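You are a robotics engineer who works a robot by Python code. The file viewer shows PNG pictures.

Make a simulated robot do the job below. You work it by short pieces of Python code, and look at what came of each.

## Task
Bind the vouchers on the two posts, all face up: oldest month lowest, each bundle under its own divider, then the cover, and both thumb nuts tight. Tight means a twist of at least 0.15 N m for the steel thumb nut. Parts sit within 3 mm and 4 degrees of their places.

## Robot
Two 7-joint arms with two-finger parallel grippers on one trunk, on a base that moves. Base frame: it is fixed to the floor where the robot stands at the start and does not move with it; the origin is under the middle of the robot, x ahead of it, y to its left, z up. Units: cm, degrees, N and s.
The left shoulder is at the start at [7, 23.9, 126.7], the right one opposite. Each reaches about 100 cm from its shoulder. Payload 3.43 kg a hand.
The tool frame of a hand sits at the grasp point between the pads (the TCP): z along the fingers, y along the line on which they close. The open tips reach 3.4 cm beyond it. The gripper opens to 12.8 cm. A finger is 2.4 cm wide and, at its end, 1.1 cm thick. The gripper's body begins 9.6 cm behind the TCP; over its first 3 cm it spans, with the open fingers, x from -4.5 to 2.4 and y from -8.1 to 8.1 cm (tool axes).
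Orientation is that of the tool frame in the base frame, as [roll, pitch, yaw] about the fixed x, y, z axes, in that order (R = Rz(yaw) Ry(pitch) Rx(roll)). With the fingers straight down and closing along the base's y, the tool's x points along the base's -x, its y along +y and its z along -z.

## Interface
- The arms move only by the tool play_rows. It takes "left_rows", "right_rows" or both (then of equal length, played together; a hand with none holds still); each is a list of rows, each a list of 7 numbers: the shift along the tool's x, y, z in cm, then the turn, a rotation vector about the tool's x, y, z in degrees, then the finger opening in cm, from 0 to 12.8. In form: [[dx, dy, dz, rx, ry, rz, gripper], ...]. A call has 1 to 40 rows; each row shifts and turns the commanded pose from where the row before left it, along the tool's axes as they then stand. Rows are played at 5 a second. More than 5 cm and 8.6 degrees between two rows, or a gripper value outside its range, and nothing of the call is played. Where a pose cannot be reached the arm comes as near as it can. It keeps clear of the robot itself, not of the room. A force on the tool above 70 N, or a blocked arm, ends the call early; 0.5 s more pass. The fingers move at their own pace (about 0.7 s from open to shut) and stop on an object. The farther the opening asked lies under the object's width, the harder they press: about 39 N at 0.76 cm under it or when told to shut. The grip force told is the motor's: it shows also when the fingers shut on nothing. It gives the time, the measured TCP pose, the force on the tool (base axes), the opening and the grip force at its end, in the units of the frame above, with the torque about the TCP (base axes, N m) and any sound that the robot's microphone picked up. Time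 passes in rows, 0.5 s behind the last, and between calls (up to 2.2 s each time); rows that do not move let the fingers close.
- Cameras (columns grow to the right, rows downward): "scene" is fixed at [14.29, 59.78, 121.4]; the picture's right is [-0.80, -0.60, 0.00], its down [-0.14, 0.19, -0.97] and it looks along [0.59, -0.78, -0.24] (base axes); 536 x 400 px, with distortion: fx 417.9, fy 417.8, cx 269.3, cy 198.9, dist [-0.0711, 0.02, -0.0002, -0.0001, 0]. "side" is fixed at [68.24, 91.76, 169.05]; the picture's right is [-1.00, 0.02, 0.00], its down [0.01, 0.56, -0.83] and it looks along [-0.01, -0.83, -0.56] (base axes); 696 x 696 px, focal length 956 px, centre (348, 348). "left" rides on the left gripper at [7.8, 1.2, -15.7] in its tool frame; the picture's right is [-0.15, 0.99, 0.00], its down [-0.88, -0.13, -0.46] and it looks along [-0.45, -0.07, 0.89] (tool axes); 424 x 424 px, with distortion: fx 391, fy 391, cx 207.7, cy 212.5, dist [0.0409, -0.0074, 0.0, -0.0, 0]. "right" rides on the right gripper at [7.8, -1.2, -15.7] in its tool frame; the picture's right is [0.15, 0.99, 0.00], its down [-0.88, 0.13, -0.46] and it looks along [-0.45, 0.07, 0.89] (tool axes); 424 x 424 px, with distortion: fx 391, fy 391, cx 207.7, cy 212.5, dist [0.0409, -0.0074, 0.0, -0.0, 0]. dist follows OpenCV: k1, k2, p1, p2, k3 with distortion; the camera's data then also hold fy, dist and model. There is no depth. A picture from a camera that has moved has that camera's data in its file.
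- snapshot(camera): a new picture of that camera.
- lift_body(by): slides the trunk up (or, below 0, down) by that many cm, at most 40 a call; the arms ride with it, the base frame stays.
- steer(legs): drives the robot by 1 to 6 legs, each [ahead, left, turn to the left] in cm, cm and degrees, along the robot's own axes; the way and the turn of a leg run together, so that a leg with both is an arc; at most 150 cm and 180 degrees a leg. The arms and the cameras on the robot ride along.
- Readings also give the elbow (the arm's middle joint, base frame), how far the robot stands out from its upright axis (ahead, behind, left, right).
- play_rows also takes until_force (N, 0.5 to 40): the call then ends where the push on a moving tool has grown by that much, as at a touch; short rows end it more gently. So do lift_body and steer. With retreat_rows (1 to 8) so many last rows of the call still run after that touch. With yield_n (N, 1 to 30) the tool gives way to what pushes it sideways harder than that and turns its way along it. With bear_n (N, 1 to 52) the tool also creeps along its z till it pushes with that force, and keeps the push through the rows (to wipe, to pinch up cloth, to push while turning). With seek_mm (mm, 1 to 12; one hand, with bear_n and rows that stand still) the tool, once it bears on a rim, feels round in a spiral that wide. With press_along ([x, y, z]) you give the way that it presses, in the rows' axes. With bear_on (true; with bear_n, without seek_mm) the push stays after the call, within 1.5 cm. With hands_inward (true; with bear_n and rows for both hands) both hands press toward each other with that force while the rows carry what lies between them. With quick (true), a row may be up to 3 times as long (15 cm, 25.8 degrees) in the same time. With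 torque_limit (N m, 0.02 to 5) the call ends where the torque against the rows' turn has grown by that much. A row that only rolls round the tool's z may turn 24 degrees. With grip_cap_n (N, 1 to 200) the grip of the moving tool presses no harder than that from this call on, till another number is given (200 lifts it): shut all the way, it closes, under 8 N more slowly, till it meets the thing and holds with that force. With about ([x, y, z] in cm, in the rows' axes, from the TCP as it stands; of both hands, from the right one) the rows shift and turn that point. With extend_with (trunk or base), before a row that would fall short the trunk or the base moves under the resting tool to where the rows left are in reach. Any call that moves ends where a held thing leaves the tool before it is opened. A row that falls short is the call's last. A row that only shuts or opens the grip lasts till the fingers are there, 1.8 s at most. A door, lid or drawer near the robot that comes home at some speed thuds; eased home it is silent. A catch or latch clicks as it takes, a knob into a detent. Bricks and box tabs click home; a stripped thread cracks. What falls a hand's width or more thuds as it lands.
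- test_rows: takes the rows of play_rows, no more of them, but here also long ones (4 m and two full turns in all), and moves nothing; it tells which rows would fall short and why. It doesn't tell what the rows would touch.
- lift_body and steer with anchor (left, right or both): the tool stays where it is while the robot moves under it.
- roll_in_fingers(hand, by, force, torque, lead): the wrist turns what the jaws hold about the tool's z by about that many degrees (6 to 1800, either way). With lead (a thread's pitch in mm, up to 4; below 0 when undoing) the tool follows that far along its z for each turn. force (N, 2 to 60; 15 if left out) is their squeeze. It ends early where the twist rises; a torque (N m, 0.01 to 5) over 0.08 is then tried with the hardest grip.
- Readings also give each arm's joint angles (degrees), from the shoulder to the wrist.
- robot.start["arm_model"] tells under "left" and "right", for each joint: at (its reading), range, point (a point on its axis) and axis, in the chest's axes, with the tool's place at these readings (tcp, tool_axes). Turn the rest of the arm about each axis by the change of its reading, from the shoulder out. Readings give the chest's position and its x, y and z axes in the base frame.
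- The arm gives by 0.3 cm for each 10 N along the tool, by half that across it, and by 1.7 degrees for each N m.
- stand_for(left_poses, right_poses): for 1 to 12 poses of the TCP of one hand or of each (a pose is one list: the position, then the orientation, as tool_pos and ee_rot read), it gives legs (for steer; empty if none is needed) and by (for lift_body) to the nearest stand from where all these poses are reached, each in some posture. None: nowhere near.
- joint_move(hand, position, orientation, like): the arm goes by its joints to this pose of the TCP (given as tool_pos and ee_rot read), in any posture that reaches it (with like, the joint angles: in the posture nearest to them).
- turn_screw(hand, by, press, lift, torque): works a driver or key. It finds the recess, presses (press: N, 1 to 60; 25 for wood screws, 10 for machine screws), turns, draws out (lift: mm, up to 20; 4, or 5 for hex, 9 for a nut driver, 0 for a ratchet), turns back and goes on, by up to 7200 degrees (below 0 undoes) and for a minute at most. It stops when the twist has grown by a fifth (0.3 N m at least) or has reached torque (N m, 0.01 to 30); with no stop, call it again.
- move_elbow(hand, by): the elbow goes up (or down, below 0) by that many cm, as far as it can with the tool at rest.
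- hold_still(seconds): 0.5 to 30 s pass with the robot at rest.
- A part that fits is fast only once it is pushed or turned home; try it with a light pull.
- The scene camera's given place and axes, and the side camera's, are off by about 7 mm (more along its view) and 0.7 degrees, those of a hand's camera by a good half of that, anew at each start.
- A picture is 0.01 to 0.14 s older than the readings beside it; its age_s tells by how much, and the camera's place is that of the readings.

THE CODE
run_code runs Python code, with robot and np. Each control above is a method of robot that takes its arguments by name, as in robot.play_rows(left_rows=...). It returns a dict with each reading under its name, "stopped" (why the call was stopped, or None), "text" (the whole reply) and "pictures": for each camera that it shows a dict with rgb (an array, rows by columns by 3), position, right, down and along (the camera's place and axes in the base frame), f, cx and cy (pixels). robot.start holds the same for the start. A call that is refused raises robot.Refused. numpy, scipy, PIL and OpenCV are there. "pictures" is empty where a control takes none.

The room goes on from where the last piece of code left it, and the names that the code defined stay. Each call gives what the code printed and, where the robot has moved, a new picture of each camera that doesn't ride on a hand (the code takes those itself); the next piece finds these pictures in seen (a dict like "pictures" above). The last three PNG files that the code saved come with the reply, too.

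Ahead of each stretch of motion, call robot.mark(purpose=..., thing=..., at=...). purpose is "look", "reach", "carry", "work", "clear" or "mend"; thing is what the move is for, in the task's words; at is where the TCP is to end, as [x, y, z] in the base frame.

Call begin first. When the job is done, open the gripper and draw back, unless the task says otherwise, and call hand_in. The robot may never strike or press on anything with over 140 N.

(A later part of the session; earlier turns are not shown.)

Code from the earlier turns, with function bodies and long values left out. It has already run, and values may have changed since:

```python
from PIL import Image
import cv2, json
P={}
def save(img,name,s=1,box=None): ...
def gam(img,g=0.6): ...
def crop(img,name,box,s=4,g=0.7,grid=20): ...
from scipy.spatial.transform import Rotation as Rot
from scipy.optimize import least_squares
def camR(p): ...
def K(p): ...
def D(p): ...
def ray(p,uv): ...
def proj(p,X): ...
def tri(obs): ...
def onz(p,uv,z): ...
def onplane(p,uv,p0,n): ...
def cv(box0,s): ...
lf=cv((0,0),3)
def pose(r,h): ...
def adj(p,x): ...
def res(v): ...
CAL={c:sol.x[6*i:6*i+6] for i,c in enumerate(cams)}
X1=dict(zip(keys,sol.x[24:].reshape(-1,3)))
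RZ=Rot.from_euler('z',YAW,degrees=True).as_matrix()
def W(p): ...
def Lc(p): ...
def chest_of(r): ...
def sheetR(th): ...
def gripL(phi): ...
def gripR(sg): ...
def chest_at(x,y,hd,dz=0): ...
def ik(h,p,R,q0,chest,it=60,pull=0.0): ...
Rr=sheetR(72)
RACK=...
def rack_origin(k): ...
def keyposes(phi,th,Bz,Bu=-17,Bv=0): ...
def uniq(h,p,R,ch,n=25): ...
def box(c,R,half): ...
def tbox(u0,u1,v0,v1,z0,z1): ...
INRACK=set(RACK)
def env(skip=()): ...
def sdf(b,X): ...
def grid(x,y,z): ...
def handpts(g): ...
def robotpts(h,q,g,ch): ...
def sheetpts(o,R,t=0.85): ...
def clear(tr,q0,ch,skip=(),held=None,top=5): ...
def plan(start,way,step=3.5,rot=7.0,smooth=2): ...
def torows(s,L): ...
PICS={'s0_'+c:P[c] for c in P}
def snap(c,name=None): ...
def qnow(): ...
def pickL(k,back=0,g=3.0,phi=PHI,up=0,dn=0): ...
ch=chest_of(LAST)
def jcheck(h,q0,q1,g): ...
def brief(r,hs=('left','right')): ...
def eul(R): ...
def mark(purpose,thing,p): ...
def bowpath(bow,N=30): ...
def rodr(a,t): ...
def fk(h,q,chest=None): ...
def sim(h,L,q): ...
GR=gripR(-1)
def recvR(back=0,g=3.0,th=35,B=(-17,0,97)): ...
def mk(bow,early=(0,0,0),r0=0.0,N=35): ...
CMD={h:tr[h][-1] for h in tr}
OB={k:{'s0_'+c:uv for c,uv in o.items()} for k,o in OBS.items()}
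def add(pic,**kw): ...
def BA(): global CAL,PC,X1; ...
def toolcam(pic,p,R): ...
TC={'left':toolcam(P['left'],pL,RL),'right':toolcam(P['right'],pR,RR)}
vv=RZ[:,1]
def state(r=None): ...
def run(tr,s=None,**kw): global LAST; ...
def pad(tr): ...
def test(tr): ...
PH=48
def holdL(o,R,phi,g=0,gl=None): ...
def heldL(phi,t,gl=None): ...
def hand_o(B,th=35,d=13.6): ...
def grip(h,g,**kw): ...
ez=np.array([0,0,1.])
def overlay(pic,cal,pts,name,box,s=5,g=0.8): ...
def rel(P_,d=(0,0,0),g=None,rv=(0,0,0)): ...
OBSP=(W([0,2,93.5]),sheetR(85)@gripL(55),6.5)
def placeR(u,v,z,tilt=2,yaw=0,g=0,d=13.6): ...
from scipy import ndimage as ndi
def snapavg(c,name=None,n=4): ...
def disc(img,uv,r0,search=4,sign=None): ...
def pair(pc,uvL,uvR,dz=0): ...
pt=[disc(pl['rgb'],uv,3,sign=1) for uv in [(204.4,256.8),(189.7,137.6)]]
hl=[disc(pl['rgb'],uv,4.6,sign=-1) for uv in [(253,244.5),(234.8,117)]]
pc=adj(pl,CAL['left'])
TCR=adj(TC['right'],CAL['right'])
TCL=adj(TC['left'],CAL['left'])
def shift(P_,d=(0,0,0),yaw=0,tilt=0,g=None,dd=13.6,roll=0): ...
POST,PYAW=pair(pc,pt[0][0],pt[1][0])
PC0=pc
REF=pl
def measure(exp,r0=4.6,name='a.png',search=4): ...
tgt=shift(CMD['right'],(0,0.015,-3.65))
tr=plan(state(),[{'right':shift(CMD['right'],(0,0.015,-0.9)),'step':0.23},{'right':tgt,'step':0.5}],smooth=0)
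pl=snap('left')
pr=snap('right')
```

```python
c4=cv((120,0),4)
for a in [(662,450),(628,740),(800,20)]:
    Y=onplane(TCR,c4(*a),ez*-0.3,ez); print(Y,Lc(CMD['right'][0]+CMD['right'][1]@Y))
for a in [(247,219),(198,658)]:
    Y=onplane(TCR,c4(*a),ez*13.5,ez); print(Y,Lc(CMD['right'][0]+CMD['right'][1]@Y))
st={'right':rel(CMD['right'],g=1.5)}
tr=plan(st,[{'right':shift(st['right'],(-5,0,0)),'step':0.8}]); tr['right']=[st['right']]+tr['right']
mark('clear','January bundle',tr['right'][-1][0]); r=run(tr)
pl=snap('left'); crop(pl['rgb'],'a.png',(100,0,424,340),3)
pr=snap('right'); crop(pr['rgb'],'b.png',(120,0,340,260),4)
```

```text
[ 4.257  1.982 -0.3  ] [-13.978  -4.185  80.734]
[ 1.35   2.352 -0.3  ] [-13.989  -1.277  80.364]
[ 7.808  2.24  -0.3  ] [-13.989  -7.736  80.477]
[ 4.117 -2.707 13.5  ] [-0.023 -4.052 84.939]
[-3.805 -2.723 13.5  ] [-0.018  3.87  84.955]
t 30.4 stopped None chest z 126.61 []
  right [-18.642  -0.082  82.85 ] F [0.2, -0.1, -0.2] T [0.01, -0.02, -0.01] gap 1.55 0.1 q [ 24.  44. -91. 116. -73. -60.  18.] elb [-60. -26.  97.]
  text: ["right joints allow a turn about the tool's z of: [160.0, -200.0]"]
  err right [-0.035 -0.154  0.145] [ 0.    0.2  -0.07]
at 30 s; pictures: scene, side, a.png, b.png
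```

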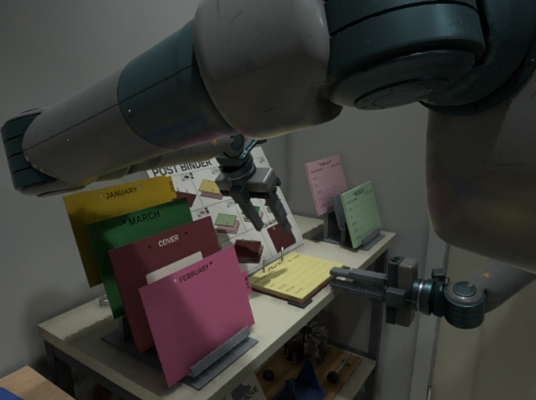

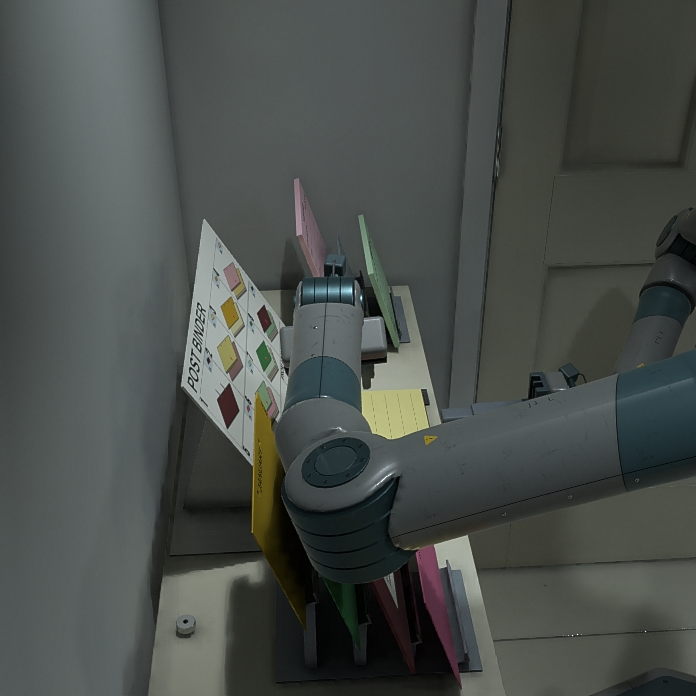

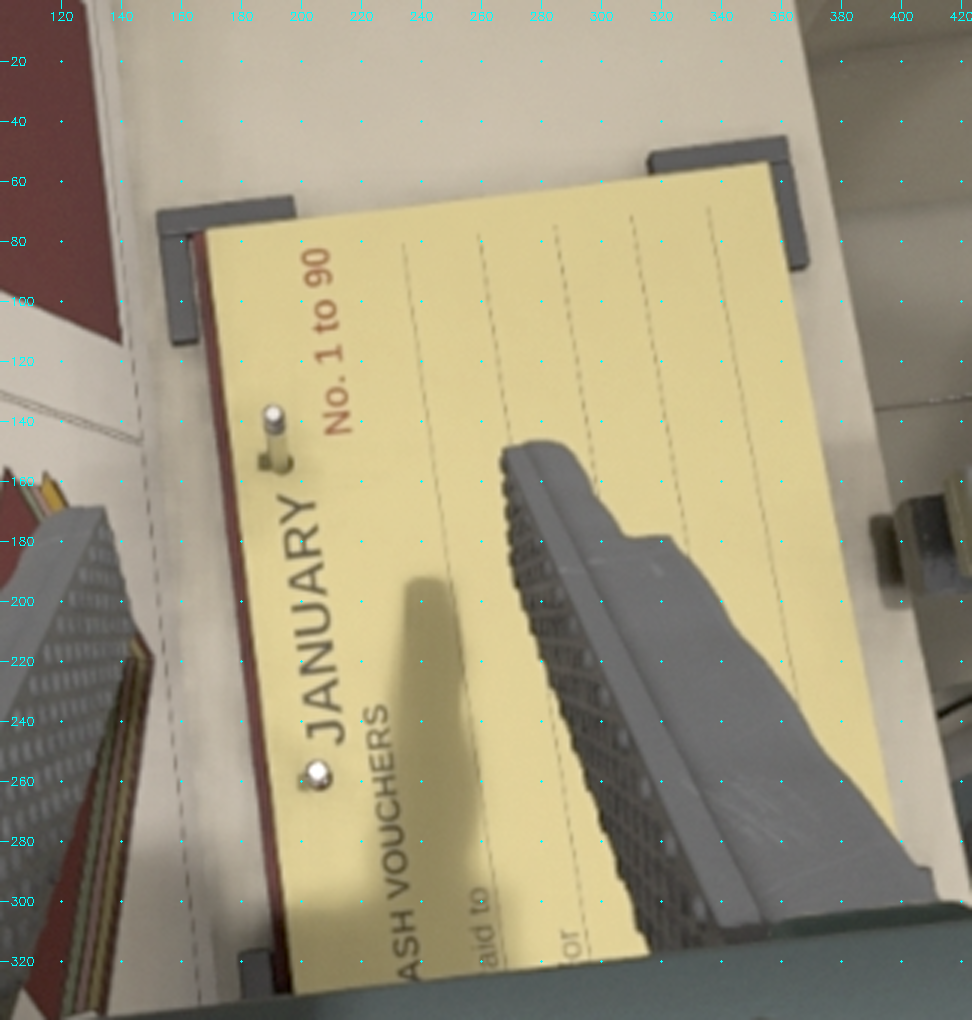

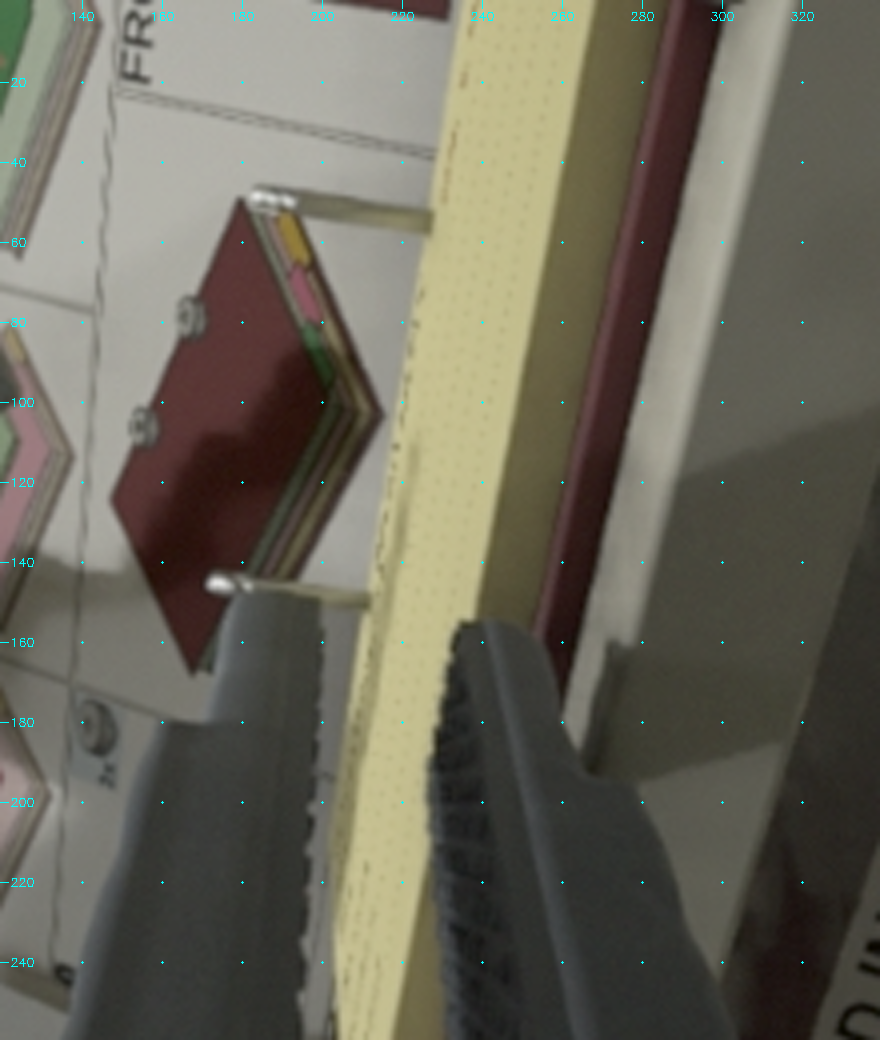

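```python
def rcam():
    q=dict(TCR); p,R,_=CMD['right']; q['position']=p+R@TCR['position']; q['right'],q['down'],q['along']=(R@camR(TCR)).T; return q
def lcam():
    q=dict(TCL); p,R,_=CMD['left']; q['position']=p+R@TCL['position']; q['right'],q['down'],q['along']=(R@camR(TCL)).T; return q
uu=RZ[:,0]
for nm,a,u in [('stack far',(433,200),1.2),('stack far',(380,530),1.2),('stack near',(556,200),-13.6),('stack near',(497,500),-13.6),('board near',(622,200),-13.6),('board near',(560,500),-13.6),('post',(249,198),0),('post',(206,580),0)]:
    print(nm,Lc(onplane(rcam(),c4(*a),W([u,0,0]),uu)))
print('wall corner',Lc(onplane(adj(P['scene'],CAL['scene']),(289,60),W([0,-48.7,0]),vv)),Lc(onplane(adj(P['side'],CAL['side']),(175,130),W([0,-48.7,0]),vv)))
GL=np.array([-0.2,0.5,0]); BH=(-17,3,100)
tr=plan(state(),[{'left':(W([2,12,108]),sheetR(78)@gripL(52),5),'right':(W([-21,1,89]),sheetR(15)@GR,2.2)},{'left':pickL('janD',8,3,PH),'right':recvR(7,2.5,B=BH)}])
clear(tr,qnow(),ch,top=8); test(tr)
```

```text
stack far [ 1.2   -4.275 81.288]
stack far [ 1.2    2.665 81.278]
stack near [-13.6    -5.735  81.265]
stack near [-13.6    -2.145  81.263]
board near [-13.6    -5.846  80.492]
board near [-13.6    -2.258  80.455]
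post [-0.    -3.88  85.003]
post [-0.     3.976 85.031]
wall corner [ 25.512 -48.7   132.279] [ 24.299 -48.7   109.723]
rows 17 [(('left', 'fing', 'janD'), 0.1, 13), (('right', 'fing', 'table'), 0.8, 0), (('right', 'fing', 'board'), 1.5, 0), (('left', 'body', 'wallB'), 1.7, 16), (('left', 'wrist', 'wallB'), 2.4, 16), (('left', 'fing', 'marD'), 4.0, 10), (('left', 'fing', 'sign'), 4.2, 0), (('left', 'cam', 'wallB'), 4.4, 16)]
left end [ 73.  70. -66.  93. -55.  77. -39.] min [  71.   30.  -84.   93. -103.   54.  -39.] max [ 78.  70. -66. 107. -55.  77.   4.] err 0.0
right end [  17.   40.  -84.  114. -113.  -71.   33.] min [  17.   40.  -91.  114. -113.  -71.   19.] max [ 24.  44. -84. 116. -74. -59.  33.] err 0.0
every row is in reach
at 30 s; pictures: scene, side
```

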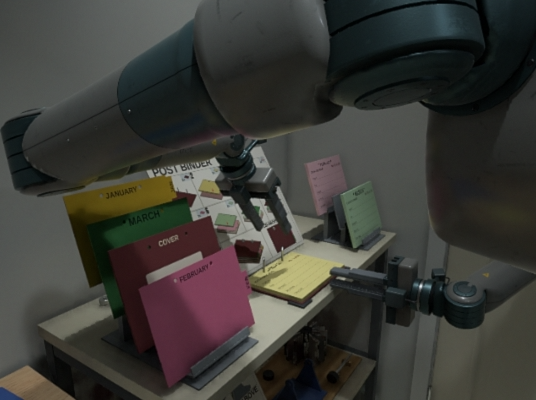

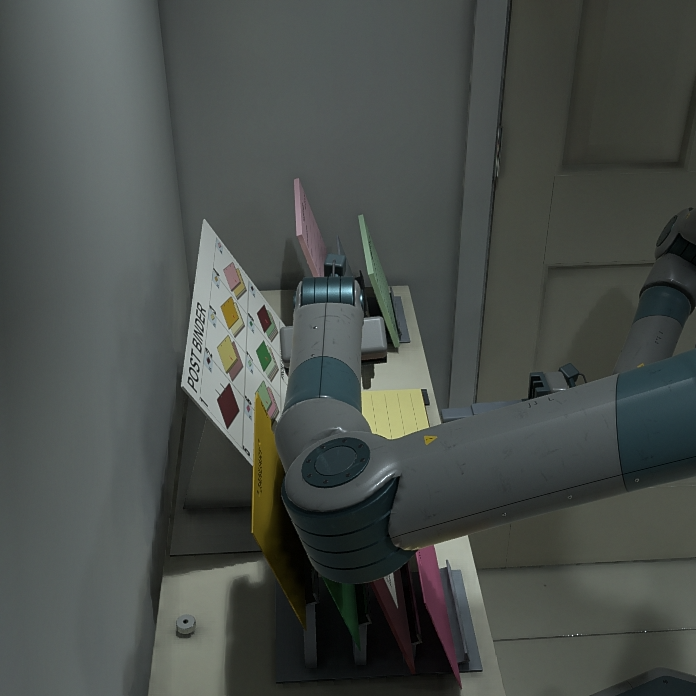

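```python
PH=42
tr=plan(state(),[{'left':(W([5,16,112.5]),sheetR(78)@gripL(48),4.5),'right':(W([-21,1,89.5]),sheetR(18)@GR,2.2)},{'left':pickL('janD',8.5,3,PH),'right':recvR(7,2.5,B=BH)}])
clear(tr,qnow(),ch,top=8)
if test(tr):
    mark('reach','January divider',pickL('janD',0,3,PH)[0]); r=run(tr)
    pl=snapavg('left','s6_left'); crop(pl['rgb'],'a.png',(0,0,424,340),3)
```

```text
rows 17 [(('right', 'fing', 'table'), 0.8, 0), (('left', 'fing', 'janD'), 1.2, 13), (('right', 'fing', 'board'), 1.5, 0), (('left', 'body', 'wallB'), 2.1, 16), (('left', 'wrist', 'wallB'), 3.0, 16), (('left', 'fing', 'sign'), 4.1, 0), (('left', 'cam', 'wallB'), 4.6, 16), (('left', 'body', 'janD'), 4.8, 4)]
left end [ 68.  73. -64.  93. -51.  73. -44.] min [  68.   30.  -84.   93. -103.   54.  -44.] max [ 79.  73. -64. 106. -51.  73.   4.] err 0.0
right end [  17.   40.  -84.  114. -113.  -71.   33.] min [  17.   40.  -91.  114. -113.  -71.   19.] max [ 24.  44. -84. 115. -74. -59.  33.] err 0.0
every row is in reach
t 35.3 stopped None chest z 126.53 []
  left [ 11.245  40.291 109.96 ] F [-0.2, 0.1, 0.2] T [0.02, -0.02, 0.01] gap 3.16 0.0 q [ 68.  74. -64.  95. -50.  72. -43.] elb [-11.  79. 122.]
  right [-22.612   3.167  96.13 ] F [-0.4, -0.2, -0.7] T [0.0, 0.02, 0.0] gap 2.44 0.1 q [  23.   41.  -91.  115. -110.  -76.   30.] elb [-59. -24.  95.]
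  text: ["left joints allow a turn about the tool's z of: [130.0, -220.0]", "right joints allow a turn about the tool's z of: [140.0, -250.0]"]
  err left [-0.107  0.124 -0.002] [-0.12  -0.042  0.258]
  err right [0.122 0.167 0.145] [0.  0.2 0. ]
at 35 s; pictures: scene, side, a.png
```

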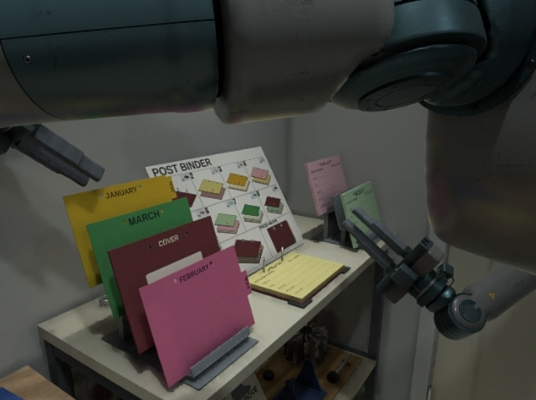

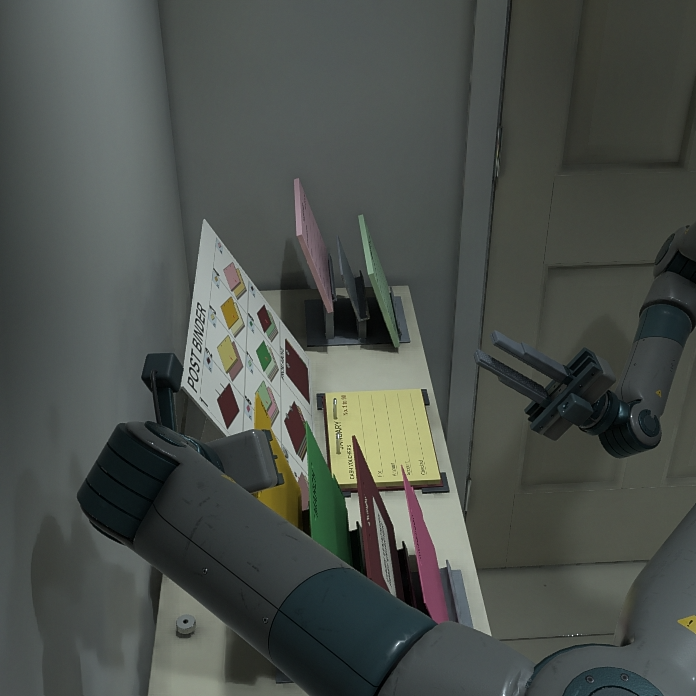

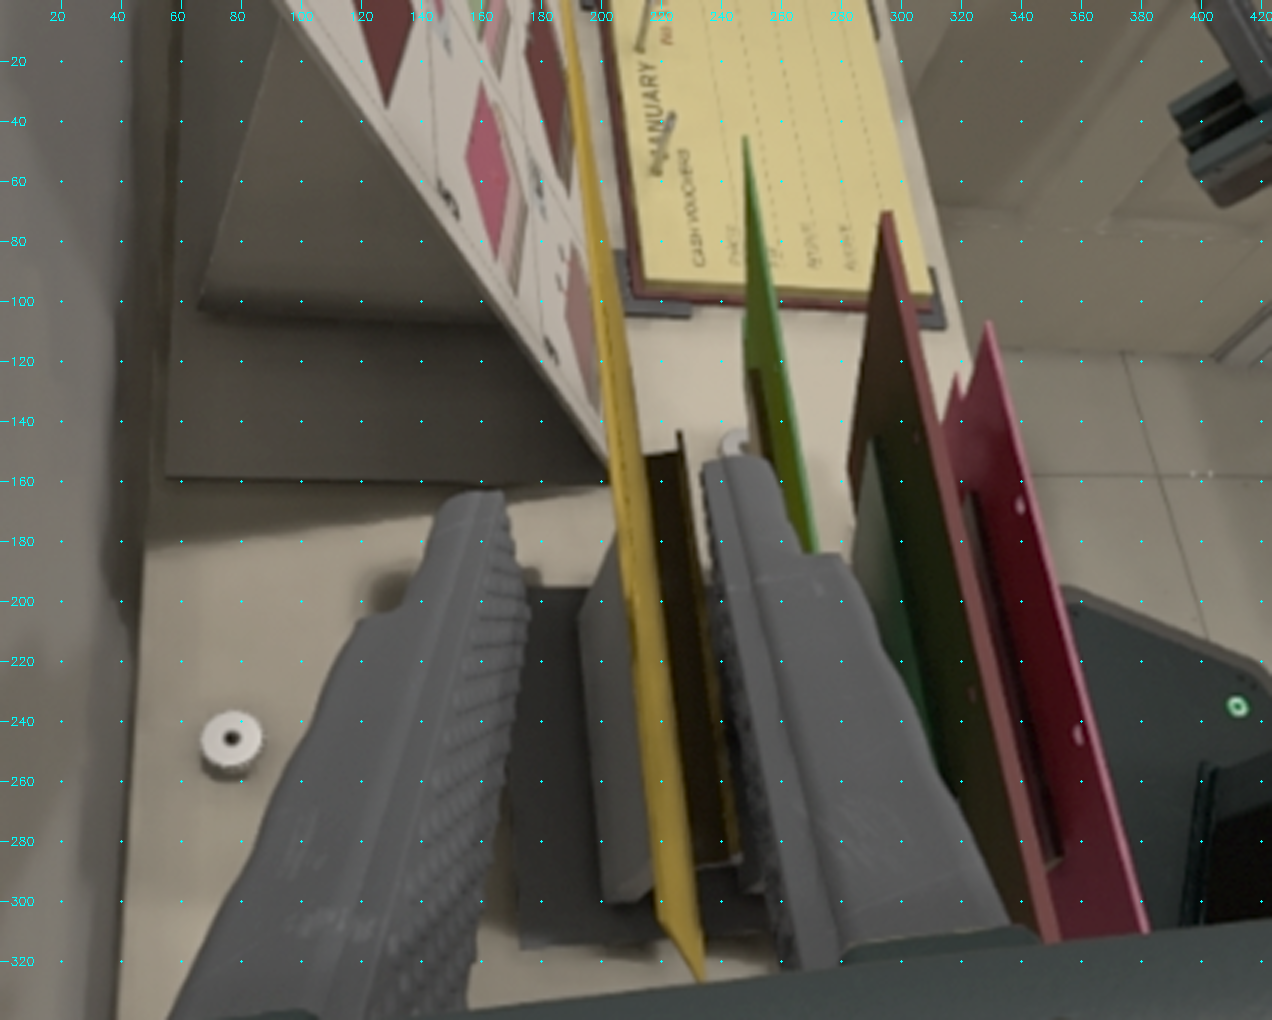

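```python
LC6=lcam()
def edge(k,pts,cam=None):
    cam=cam or lcam(); o=rack_origin(k); ins=RACK[k][5]
    for a in pts: print(k,Rr.T@(onplane(cam,lf(*a),o+Rr[:,0]*ins,Rr[:,0])-o))
edge('janD',[(565,2),(597,300),(629,600),(661,917)]); print(Rr.T@(onplane(LC6,lf(703,980),rack_origin('janD')-13.6*Rr[:,0],Rr[:,0])-rack_origin('janD')))
edge('marD',[(745,135),(815,545)]); edge('cov',[(886,211),(1050,935)]); edge('febD',[(989,321),(1146,928)])
add('s6_left',nut2=lf(232,738),marD_TR=lf(746,135),cov_TR=lf(892,211),febD_TR=lf(990,321),janD_TL=lf(663,917),nut1=lf(742,447))
add('s0_left',nut1=lf(613,233))
BA()
for k in ['nut1','nut2','marD_TR','cov_TR','febD_TR','janD_TL','janD_TR','postL_top']: print(k,Lc(X1[k]),[np.round(proj(PC[c],X1[k])-uv,1).tolist() for c,uv in OB[k].items()])
```

```text
janD [  1.2   -10.306   0.181]
janD [ 1.2   -2.168  0.105]
janD [1.2   4.498 0.038]
janD [ 1.2   10.226 -0.05 ]
[-13.6    10.045  -0.021]
marD [  1.2   -10.591   0.178]
marD [1.2   1.575 0.069]
cov [  1.6   -10.933   0.163]
cov [ 1.6   10.393  0.023]
febD [  1.2   -10.557   0.188]
febD [1.2   9.969 0.069]
{'scene': array([ 0.344,  0.007,  1.764, -0.375,  0.419, -0.095]), 'side': array([-0.312,  0.058, -0.274,  0.138, -0.322,  0.072]), 'left': array([0.117, 0.064, 0.839, 0.131, 0.105, 0.198]), 'right': array([-0.509, -0.115,  0.715, -0.608,  0.002, -0.202])} 60.21738339372229
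{'s0_left': array([ 0.029, -0.025, -0.054, -0.008, -0.01 ,  0.001]), 's0_right': array([ 0.061,  0.062,  0.009,  0.015, -0.024, -0.013]), 's1_left': array([-0.   , -0.074, -0.033,  0.126, -0.034,  0.02 ]), 's1_right': array([ 0.056,  0.007,  0.039, -0.092,  0.073, -0.029]), 's2_left': array([ 0.021, -0.016, -0.062, -0.009,  0.03 ,  0.073]), 's3_left': array([-0.139, -0.075,  0.049,  0.03 , -0.033, -0.01 ]), 's4_left': array([ 0.012, -0.073, -0.008,  0.053,  0.007,  0.021]), 's5_left': array([ 0.003, -0.051, -0.02 ,  0.011, -0.004, -0.007]), 's5_right': array([ 0.316,  0.117, -0.04 , -0.049,  0.074,  0.03 ]), 's6_left': array([ 0.039, -0.087, -0.023, -0.004,  0.059, -0.04 ])}
nut1 [-2.562 19.416 80.894] [[0.6, 0.4], [-0.3, 0.5]]
nut2 [19.319 32.691 81.386] [[0.1, -0.2], [0.0, 0.1], [-0.1, 0.1]]
marD_TR [  4.502  22.972 102.309] [[-0.2, 0.1], [0.0, -0.1], [-0.2, 0.1], [0.3, 0.2]]
cov_TR [-0.934 22.541 99.553] [[-0.1, 0.2], [-0.2, -0.2], [0.0, -1.9], [-0.5, -0.4]]
febD_TR [-6.51  22.883 95.13 ] [[0.1, 0.6], [-0.4, -0.3], [-0.1, -0.1], [-0.0, -0.3]]
janD_TL [ 10.     43.79  105.942] [[-0.0, 0.1], [0.0, 0.0], [0.0, -0.0]]
janD_TR [  9.97   22.916 105.933] [[0.2, -0.1], [0.1, 0.0]]
postL_top [ 0.047  3.883 85.103] [[-0.4, -0.1], [0.1, -0.6], [0.8, -0.2], [0.3, 0.6], [-0.0, 0.1]]
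at 35 s; pictures: none, as the robot has not moved
```

```python
def topick(k,dn=0.1,g=2.0):
    t=pickL(k,0,g,PH,dn=dn); tr=plan(state(),[{'left':t,'step':1.7}]); tr['left'].append(rel(t,g=0)); return tr
k='janD'; o=rack_origin(k)
trA=topick(k,0.12); clear(trA,qnow(),ch,skip=(k,))
st=state(); st['left']=trA['left'][-1]
BH=(-17,1,100)
trB=plan(st,[{'left':holdL(o+Rr@[2.8,0,0.3],Rr,PH),'step':1.4},{'left':holdL(o+Rr@[7,-23,1.6],Rr,PH)},{'left':holdL(hand_o(BH),sheetR(35),PH),'right':recvR(7,2.5,B=BH),'rot':5.5}])
clear(trB,qnow(),ch,skip=(k,),held=heldL(PH,0.1),top=10)
print(robot.test_rows(left_rows=torows(CMD['left'],trA['left']+trB['left']))['text'])
```

```text
rows 9 [(('left', 'fing', 'janD_sup'), 0.9, 8), (('left', 'fing', 'marD'), 1.9, 7), (('left', 'body', 'wallB'), 2.1, 0), (('left', 'wrist', 'wallB'), 3.0, 0), (('left', 'cam', 'wallB'), 4.7, 0)]
left end [ 64.  68. -66.  98. -55.  63. -40.] min [ 64.  68. -66.  94. -55.  63. -43.] max [ 68.  73. -64.  98. -51.  72. -40.] err 0.0
rows 19 [(('left', 'sheet', 'janD_sup'), 0.1, 0), (('left', 'sheet', 'janD_lip'), 0.2, 2), (('left', 'fing', 'janD_sup'), 1.1, 0), (('left', 'sheet', 'marD'), 2.0, 10), (('left', 'sheet', 'marD_sup'), 2.6, 7), (('left', 'fing', 'marD'), 2.9, 0), (('left', 'body', 'wallB'), 3.2, 9), (('LR', 'sheet', 'fing'), 3.4, 18), (('left', 'sheet', 'sign'), 3.9, 0), (('left', 'sheet', 'cov'), 3.9, 12)]
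left end [ 68.  32. -72.  96. -55.  51.   3.] min [ 65.  32. -72.  91. -67.  51. -40.] max [ 78.  68. -66.  98. -55.  65.   3.] err 0.0
right end [  17.   42.  -83.  113. -113.  -71.   36.] min [  17.   40.  -91.  113. -113.  -76.   31.] max [  22.   42.  -83.  114. -110.  -71.   36.] err 0.0
every row is in reach
at 35 s; pictures: scene, side
```

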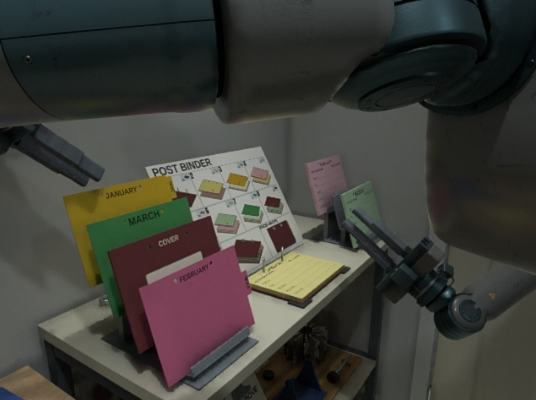

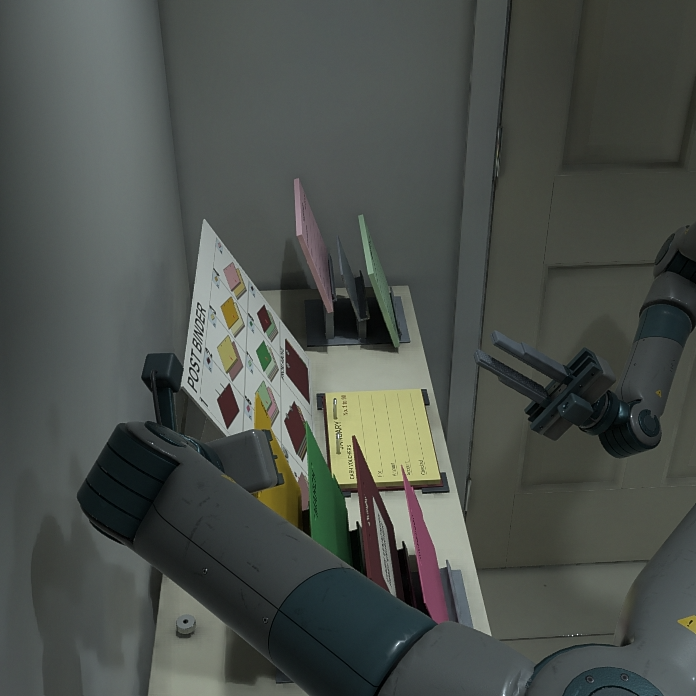

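```python
of=rack_origin('febD')
for a in [(972,492),(1060,865),(1020,506),(1078,735)]: print(Rr.T@(onplane(LC6,lf(*a),of+Rr[:,2]*0.06,Rr[:,2])-of))
mark('reach','January divider',trA['left'][-1][0]); r=run(trA)
pl=snap('left'); crop(pl['rgb'],'a.png',(0,0,424,340),2.5)
```

```text
[-5.398 -7.425  0.06 ]
[-5.819  6.987  0.06 ]
[-0.092 -4.067  0.06 ]
[-0.237  3.909  0.06 ]
t 37.8 stopped None chest z 126.53 []
  left [  9.511  33.975 104.67 ] F [0.9, 0.2, -0.4] T [0.06, -0.07, -0.02] gap 0.05 38.8 q [ 64.  69. -66.  99. -56.  62. -39.] elb [ -9.  77. 119.]
  text: ["left joints allow a turn about the tool's z of: [140.0, -220.0]"]
  err left [0.03  0.125 0.08 ] [-0.119  0.258  0.275]
at 38 s; pictures: scene, side, a.png
```

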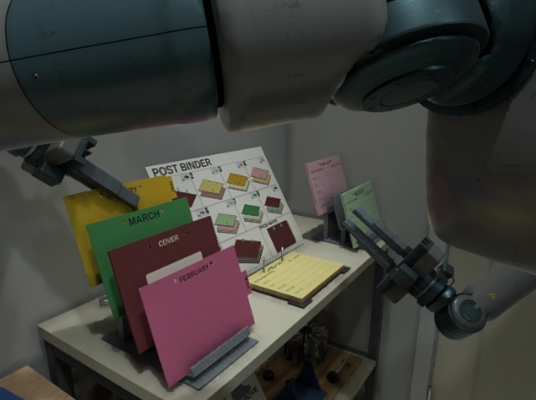

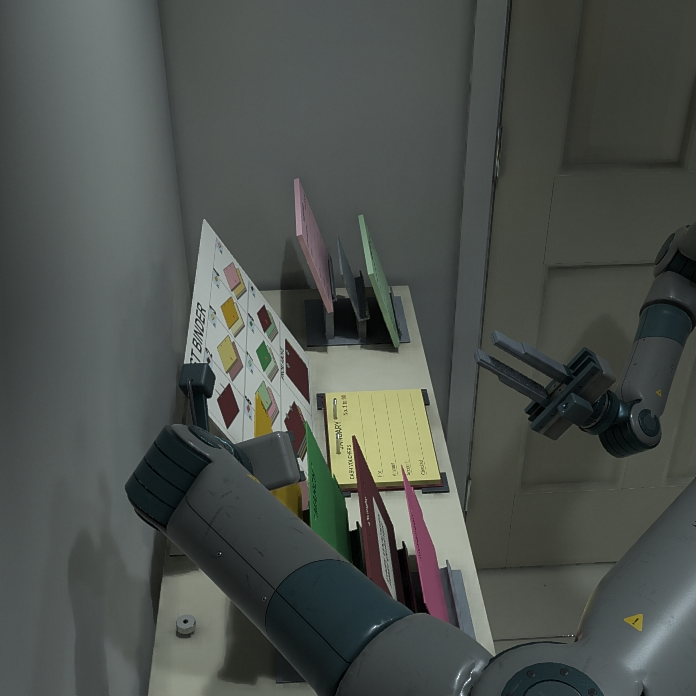

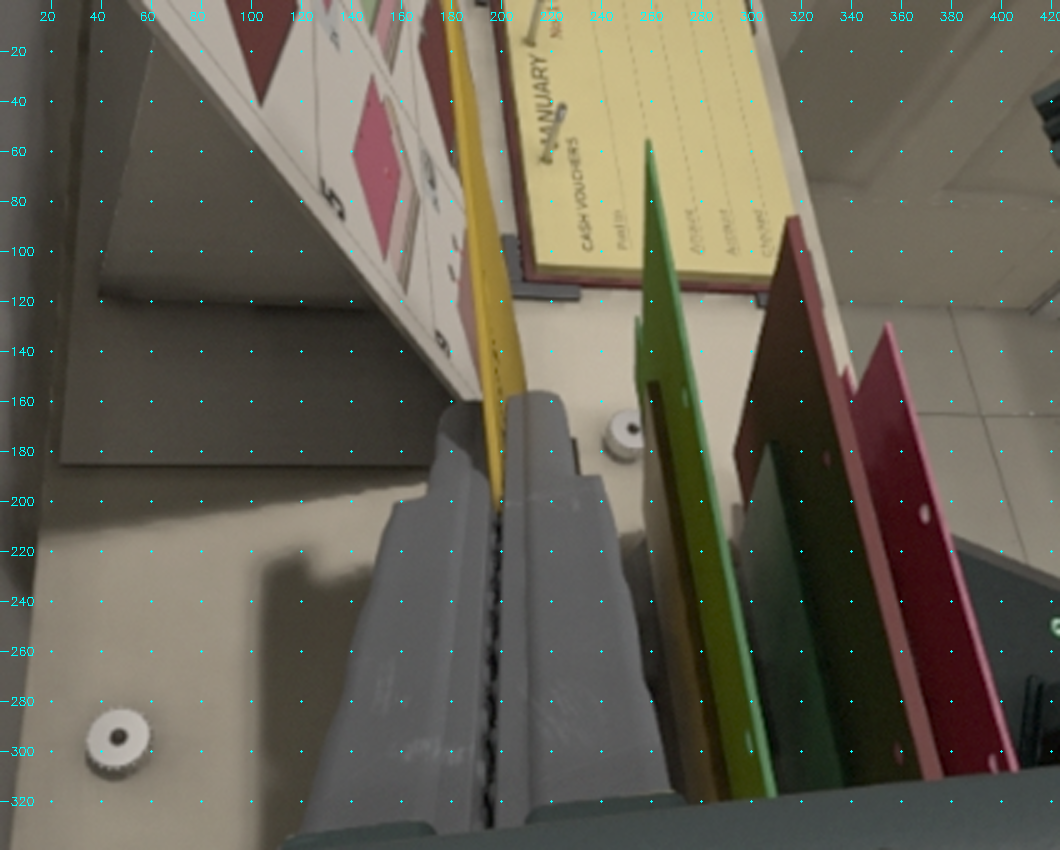

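```python
PICS['s7_left']=snapavg('left'); LC7=lcam()
mark('carry','January divider',trB['left'][-1][0]); INRACK.discard('janD'); r=run(trB)
def handview(t,w=21,ins=1.2,back=7):
    pr=snapavg('right')
    im=cv2.resize(gam(pr['rgb'][0:330,140:300],0.7),None,fx=4,fy=4,interpolation=cv2.INTER_CUBIC).copy()
    for x in np.arange(-10.5,7.6,1.5):
        for y in (-t/2,t/2):
            uv=proj(TCR,[x,y,back]); cv2.circle(im,(int(round((uv[0]-140+.5)*4)),int(round((uv[1]+.5)*4))),2,(255,0,0),-1)
    Image.fromarray(im).save('a.png')
    oh=hand_o(BH); Rh=sheetR(35)
    pts=[oh+Rh@[a,b,t/2] for a in(ins,-12.4-ins) for b in(-w/2,w/2)]+[oh+Rh@[0,b,t/2] for b in(-4,4)]
    overlay(snap('side'),CAL['side'],pts,'b.png',(330,200,540,400),4)
handview(0.1)
```

```text
t 42.9 stopped None chest z 126.76 []
  left [ -6.193   1.778 107.65 ] F [-0.2, -0.8, -0.3] T [-0.02, 0.01, -0.01] gap 0.05 38.8 q [ 68.  33. -72.  97. -55.  50.   4.] elb [  0.  53. 114.]
  right [-22.63    0.975  96.23 ] F [1.1, -0.3, -0.1] T [0.03, 0.0, 0.04] gap 2.44 0.2 q [  24.   43.  -92.  114. -110.  -77.   33.] elb [-59. -25.  96.]
  text: ["left joints allow a turn about the tool's z of: [180.0, -240.0]", "right joints allow a turn about the tool's z of: [140.0, -250.0]"]
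  err left [-0.17   0.278 -0.036] [-0.25   0.021  0.318]
  err right [ 0.104 -0.025  0.245] [ 0.   0.2 -0.1]
at 43 s; pictures: scene, side, a.png, b.png
```

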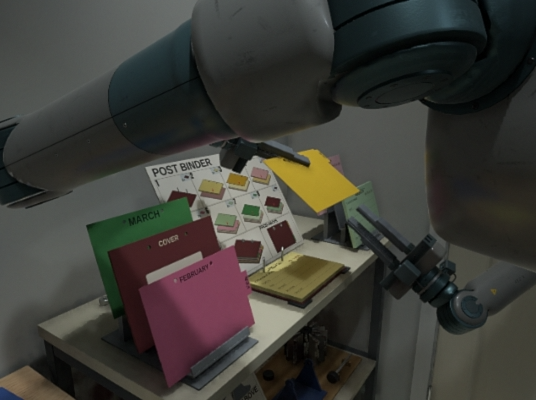

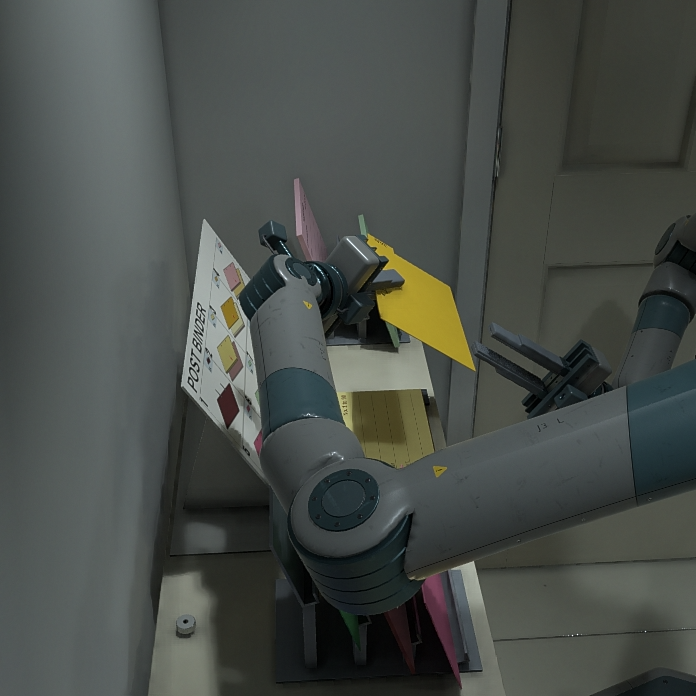

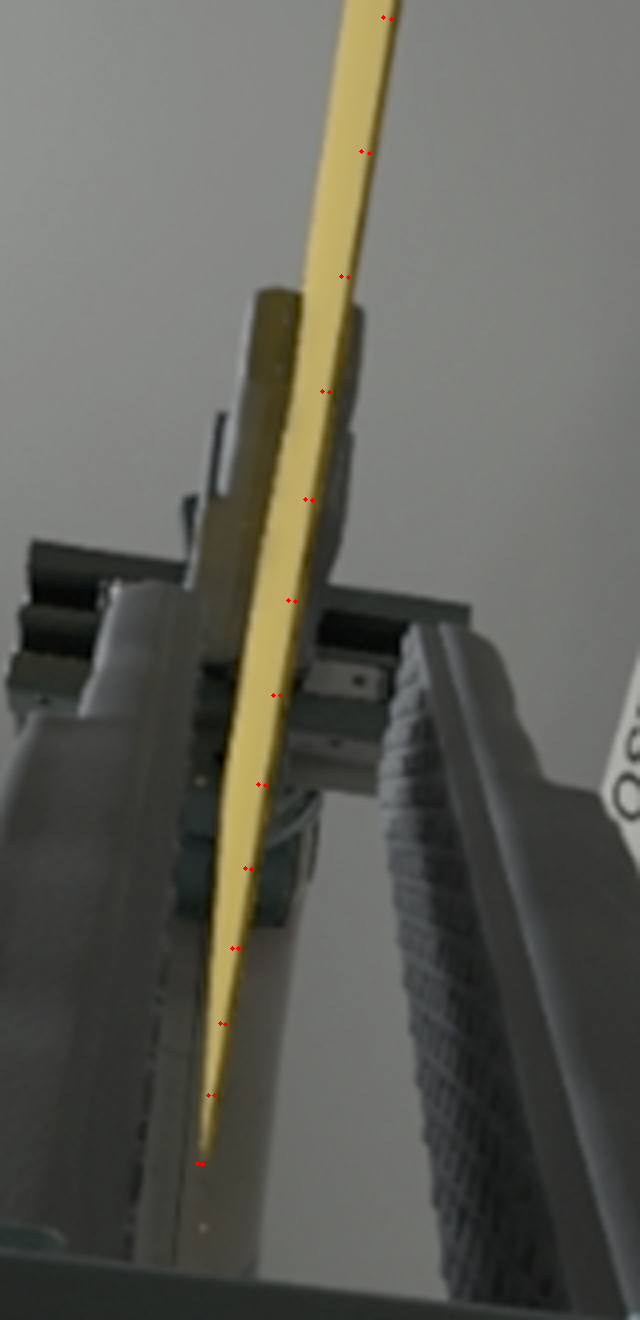

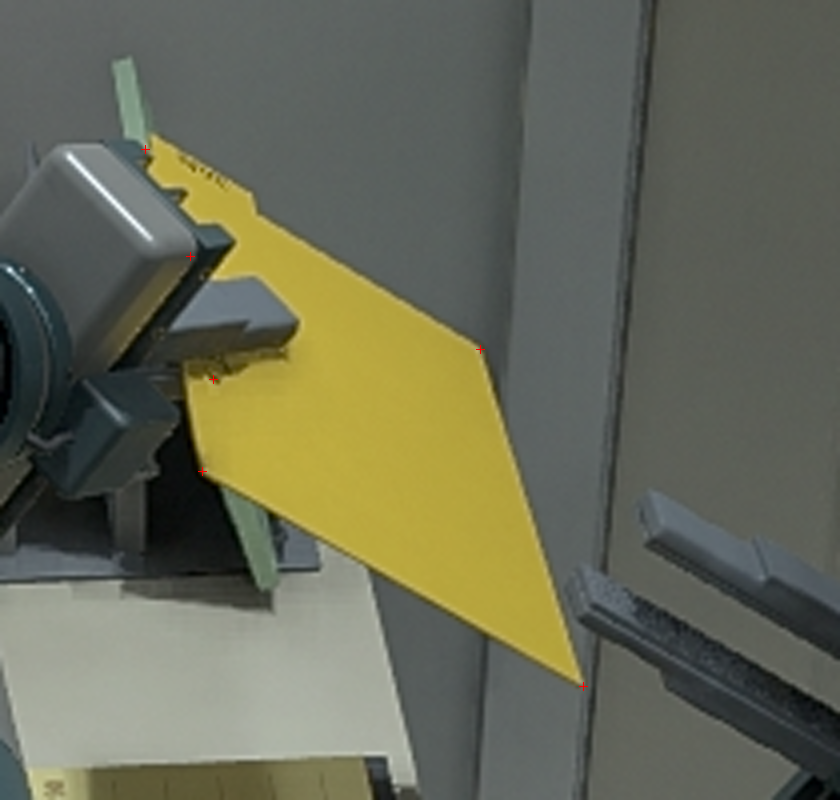

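```python
def take(thing,dy,dz,g,dx=0):
    tgt=rel(CMD['right'],(dx,dy,7+dz),g)
    tr=plan(state(),[{'right':tgt,'step':1.8}]); tr['right'].append(rel(tgt,g=0))
    mark('reach',thing,tgt[0]); r=run(tr); brief(r,('left',)); return r
def down(t,tilt,v=-0.1,d=13.6,ins=1.2):
    st=state(); st['left']=rel(st['left'],g=t+2)
    tr=plan(st,[{'left':rel(st['left'],(0,0,-8.5),3.5),'step':2.9},{'left':(W([1,6,105]),sheetR(65)@gripL(52),5),'right':placeR(-3,0,91,-5,d=d)},{'left':OBSP,'right':placeR(-1.0-ins,v,85.0+0.8+t/2,tilt,d=d)}])
    tr={'left':[st['left']]+tr['left'],'right':[CMD['right']]+tr['right']}
    clear(tr,qnow(),ch,held=('right',np.array([0,0,d]),GR.T,t),top=6); return tr
def both(t,ins=1.2,r0=4.6,v=-0.1):
    global POST,PYAW,PC0,REF
    p=snapavg('left'); PC0=lcam(); REF=p
    pt=[disc(p['rgb'],uv,2.8,sign=1) for uv in [(204.4,256.8),(189.7,137.6)]]
    POST,PYAW=pair(PC0,pt[0][0],pt[1][0]); print('posts',[(a.round(2),round(b,2),round(c,1)) for a,b,c in pt],POST,round(PYAW,2))
    hl=[disc(p['rgb'],proj(PC0,W(POST+[-1-ins,b+v,0.8+t])),r0,search=6) for b in(4,-4)]
    H,y=pair(PC0,hl[0][0],hl[1][0]); print('holes',[(a.round(2),round(b,2),round(c,1)) for a,b,c in hl],H-POST,round(y-PYAW,2))
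    box=(160,105,280,280); s=6
    im=cv2.resize(gam(p['rgb'][box[1]:box[3],box[0]:box[2]],0.7),None,fx=s,fy=s,interpolation=cv2.INTER_CUBIC).copy()
    for uv,r_,e in pt+hl: cv2.circle(im,(int(round((uv[0]-box[0]+.5)*s)),int(round((uv[1]-box[1]+.5)*s))),int(r_*s),(0,255,255),1)
    Image.fromarray(im).save('a.png')
    pr=snapavg('right'); im=cv2.resize(gam(pr['rgb'][0:200,150:330],0.7),None,fx=5,fy=5,interpolation=cv2.INTER_CUBIC).copy()
    for x in np.arange(-3,7.6,1.5):
        for y_,z in ((-t/2,0),(t/2,0),(-t/2,14.8)):
            uv=proj(TCR,[x,y_,z]); cv2.circle(im,(int(round((uv[0]-150+.5)*5)),int(round((uv[1]+.5)*5))),2,(255,0,0),-1)
    Image.fromarray(im).save('b.png')
    return H-POST,y-PYAW
r=take('January divider',0.08,0,1.6)
tr=down(0.1,5)
if r['stopped'] is None and r['right_gripper_force']>30 and test(tr):
    mark('carry','January divider',tr['right'][-1][0]); r=run(tr)
    dH,dY=both(0.1)
```

```text
t 45.0 stopped None chest z 126.76 []
  right [-16.959   1.029 100.22 ] F [1.3, -0.2, -0.7] T [0.0, -0.01, -0.01] gap 0.03 37.0 q [  29.   40.  -88.  116. -103.  -71.   30.] elb [-56. -25.  96.]
  text: ["right joints allow a turn about the tool's z of: [140.0, -250.0]"]
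  err right [-0.005  0.029  0.286] [ 0.1  0.2 -0.1]
t 45.0 stopped None chest z 126.76 []
  left [ -6.17    1.826 107.66 ] F [-0.2, 0.3, -0.7] T [0.0, 0.01, -0.04] gap 0.05 39.1 q [ 68.  33. -72.  97. -55.  50.   4.] elb [  0.  53. 114.]
rows 15 [(('right', 'sheet', 'posts'), 0.7, 14), (('LR', 'fing', 'sheet'), 0.9, 0), (('LR', 'body', 'sheet'), 2.4, 0), (('left', 'fing', 'sign'), 3.9, 14), (('right', 'fing', 'board'), 5.1, 14), (('right', 'sheet', 'board'), 5.1, 14)]
left end [  74.   29.  -89.   99. -102.   50.    5.] min [  68.   29.  -89.   94. -102.   50.   -5.] max [ 77.  38. -69.  99. -50.  61.   5.] err 0.0
right end [ 24.  44. -82. 122. -60. -54.   6.] min [  23.   40.  -87.  115. -104.  -70.    6.] max [ 28.  44. -82. 122. -60. -54.  31.] err 0.0
every row is in reach
t 48.7 stopped None chest z 126.73 []
  left [ 0.006  2.153 93.71 ] F [0.5, -0.3, 0.1] T [0.04, 0.03, 0.02] gap 6.46 0.1 q [  74.   30.  -89.  100. -103.   50.    6.] elb [  2.  50. 116.]
  right [-15.69   -0.122  87.23 ] F [-1.3, 0.3, 0.5] T [0.0, 0.05, -0.02] gap 0.03 36.6 q [ 29.  45. -90. 123. -60. -59.   8.] elb [-58. -27.  98.]
  text: ["left joints allow a turn about the tool's z of: [180.0, -170.0]", "right joints allow a turn about the tool's z of: [320.0, -200.0]"]
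  err left [0.006 0.153 0.21 ] [-0.268  0.232  0.234]
  err right [ 0.059 -0.022  0.195] [-0.2 -0.1 -0.1]
posts [(array([206.12, 255.82]), np.float64(2.57), np.float64(22.3)), (array([191.56, 136.79]), np.float64(1.85), np.float64(23.7))] [ 0.068 -0.405 84.776] -0.31
holes [(array([242.29, 253.29]), np.float64(5.64), np.float64(10.2)), (array([224.9 , 129.99]), np.float64(4.51), np.float64(3.2))] [-2.207  0.166  0.98 ] 0.32
at 49 s; pictures: scene, side, a.png, b.png
```

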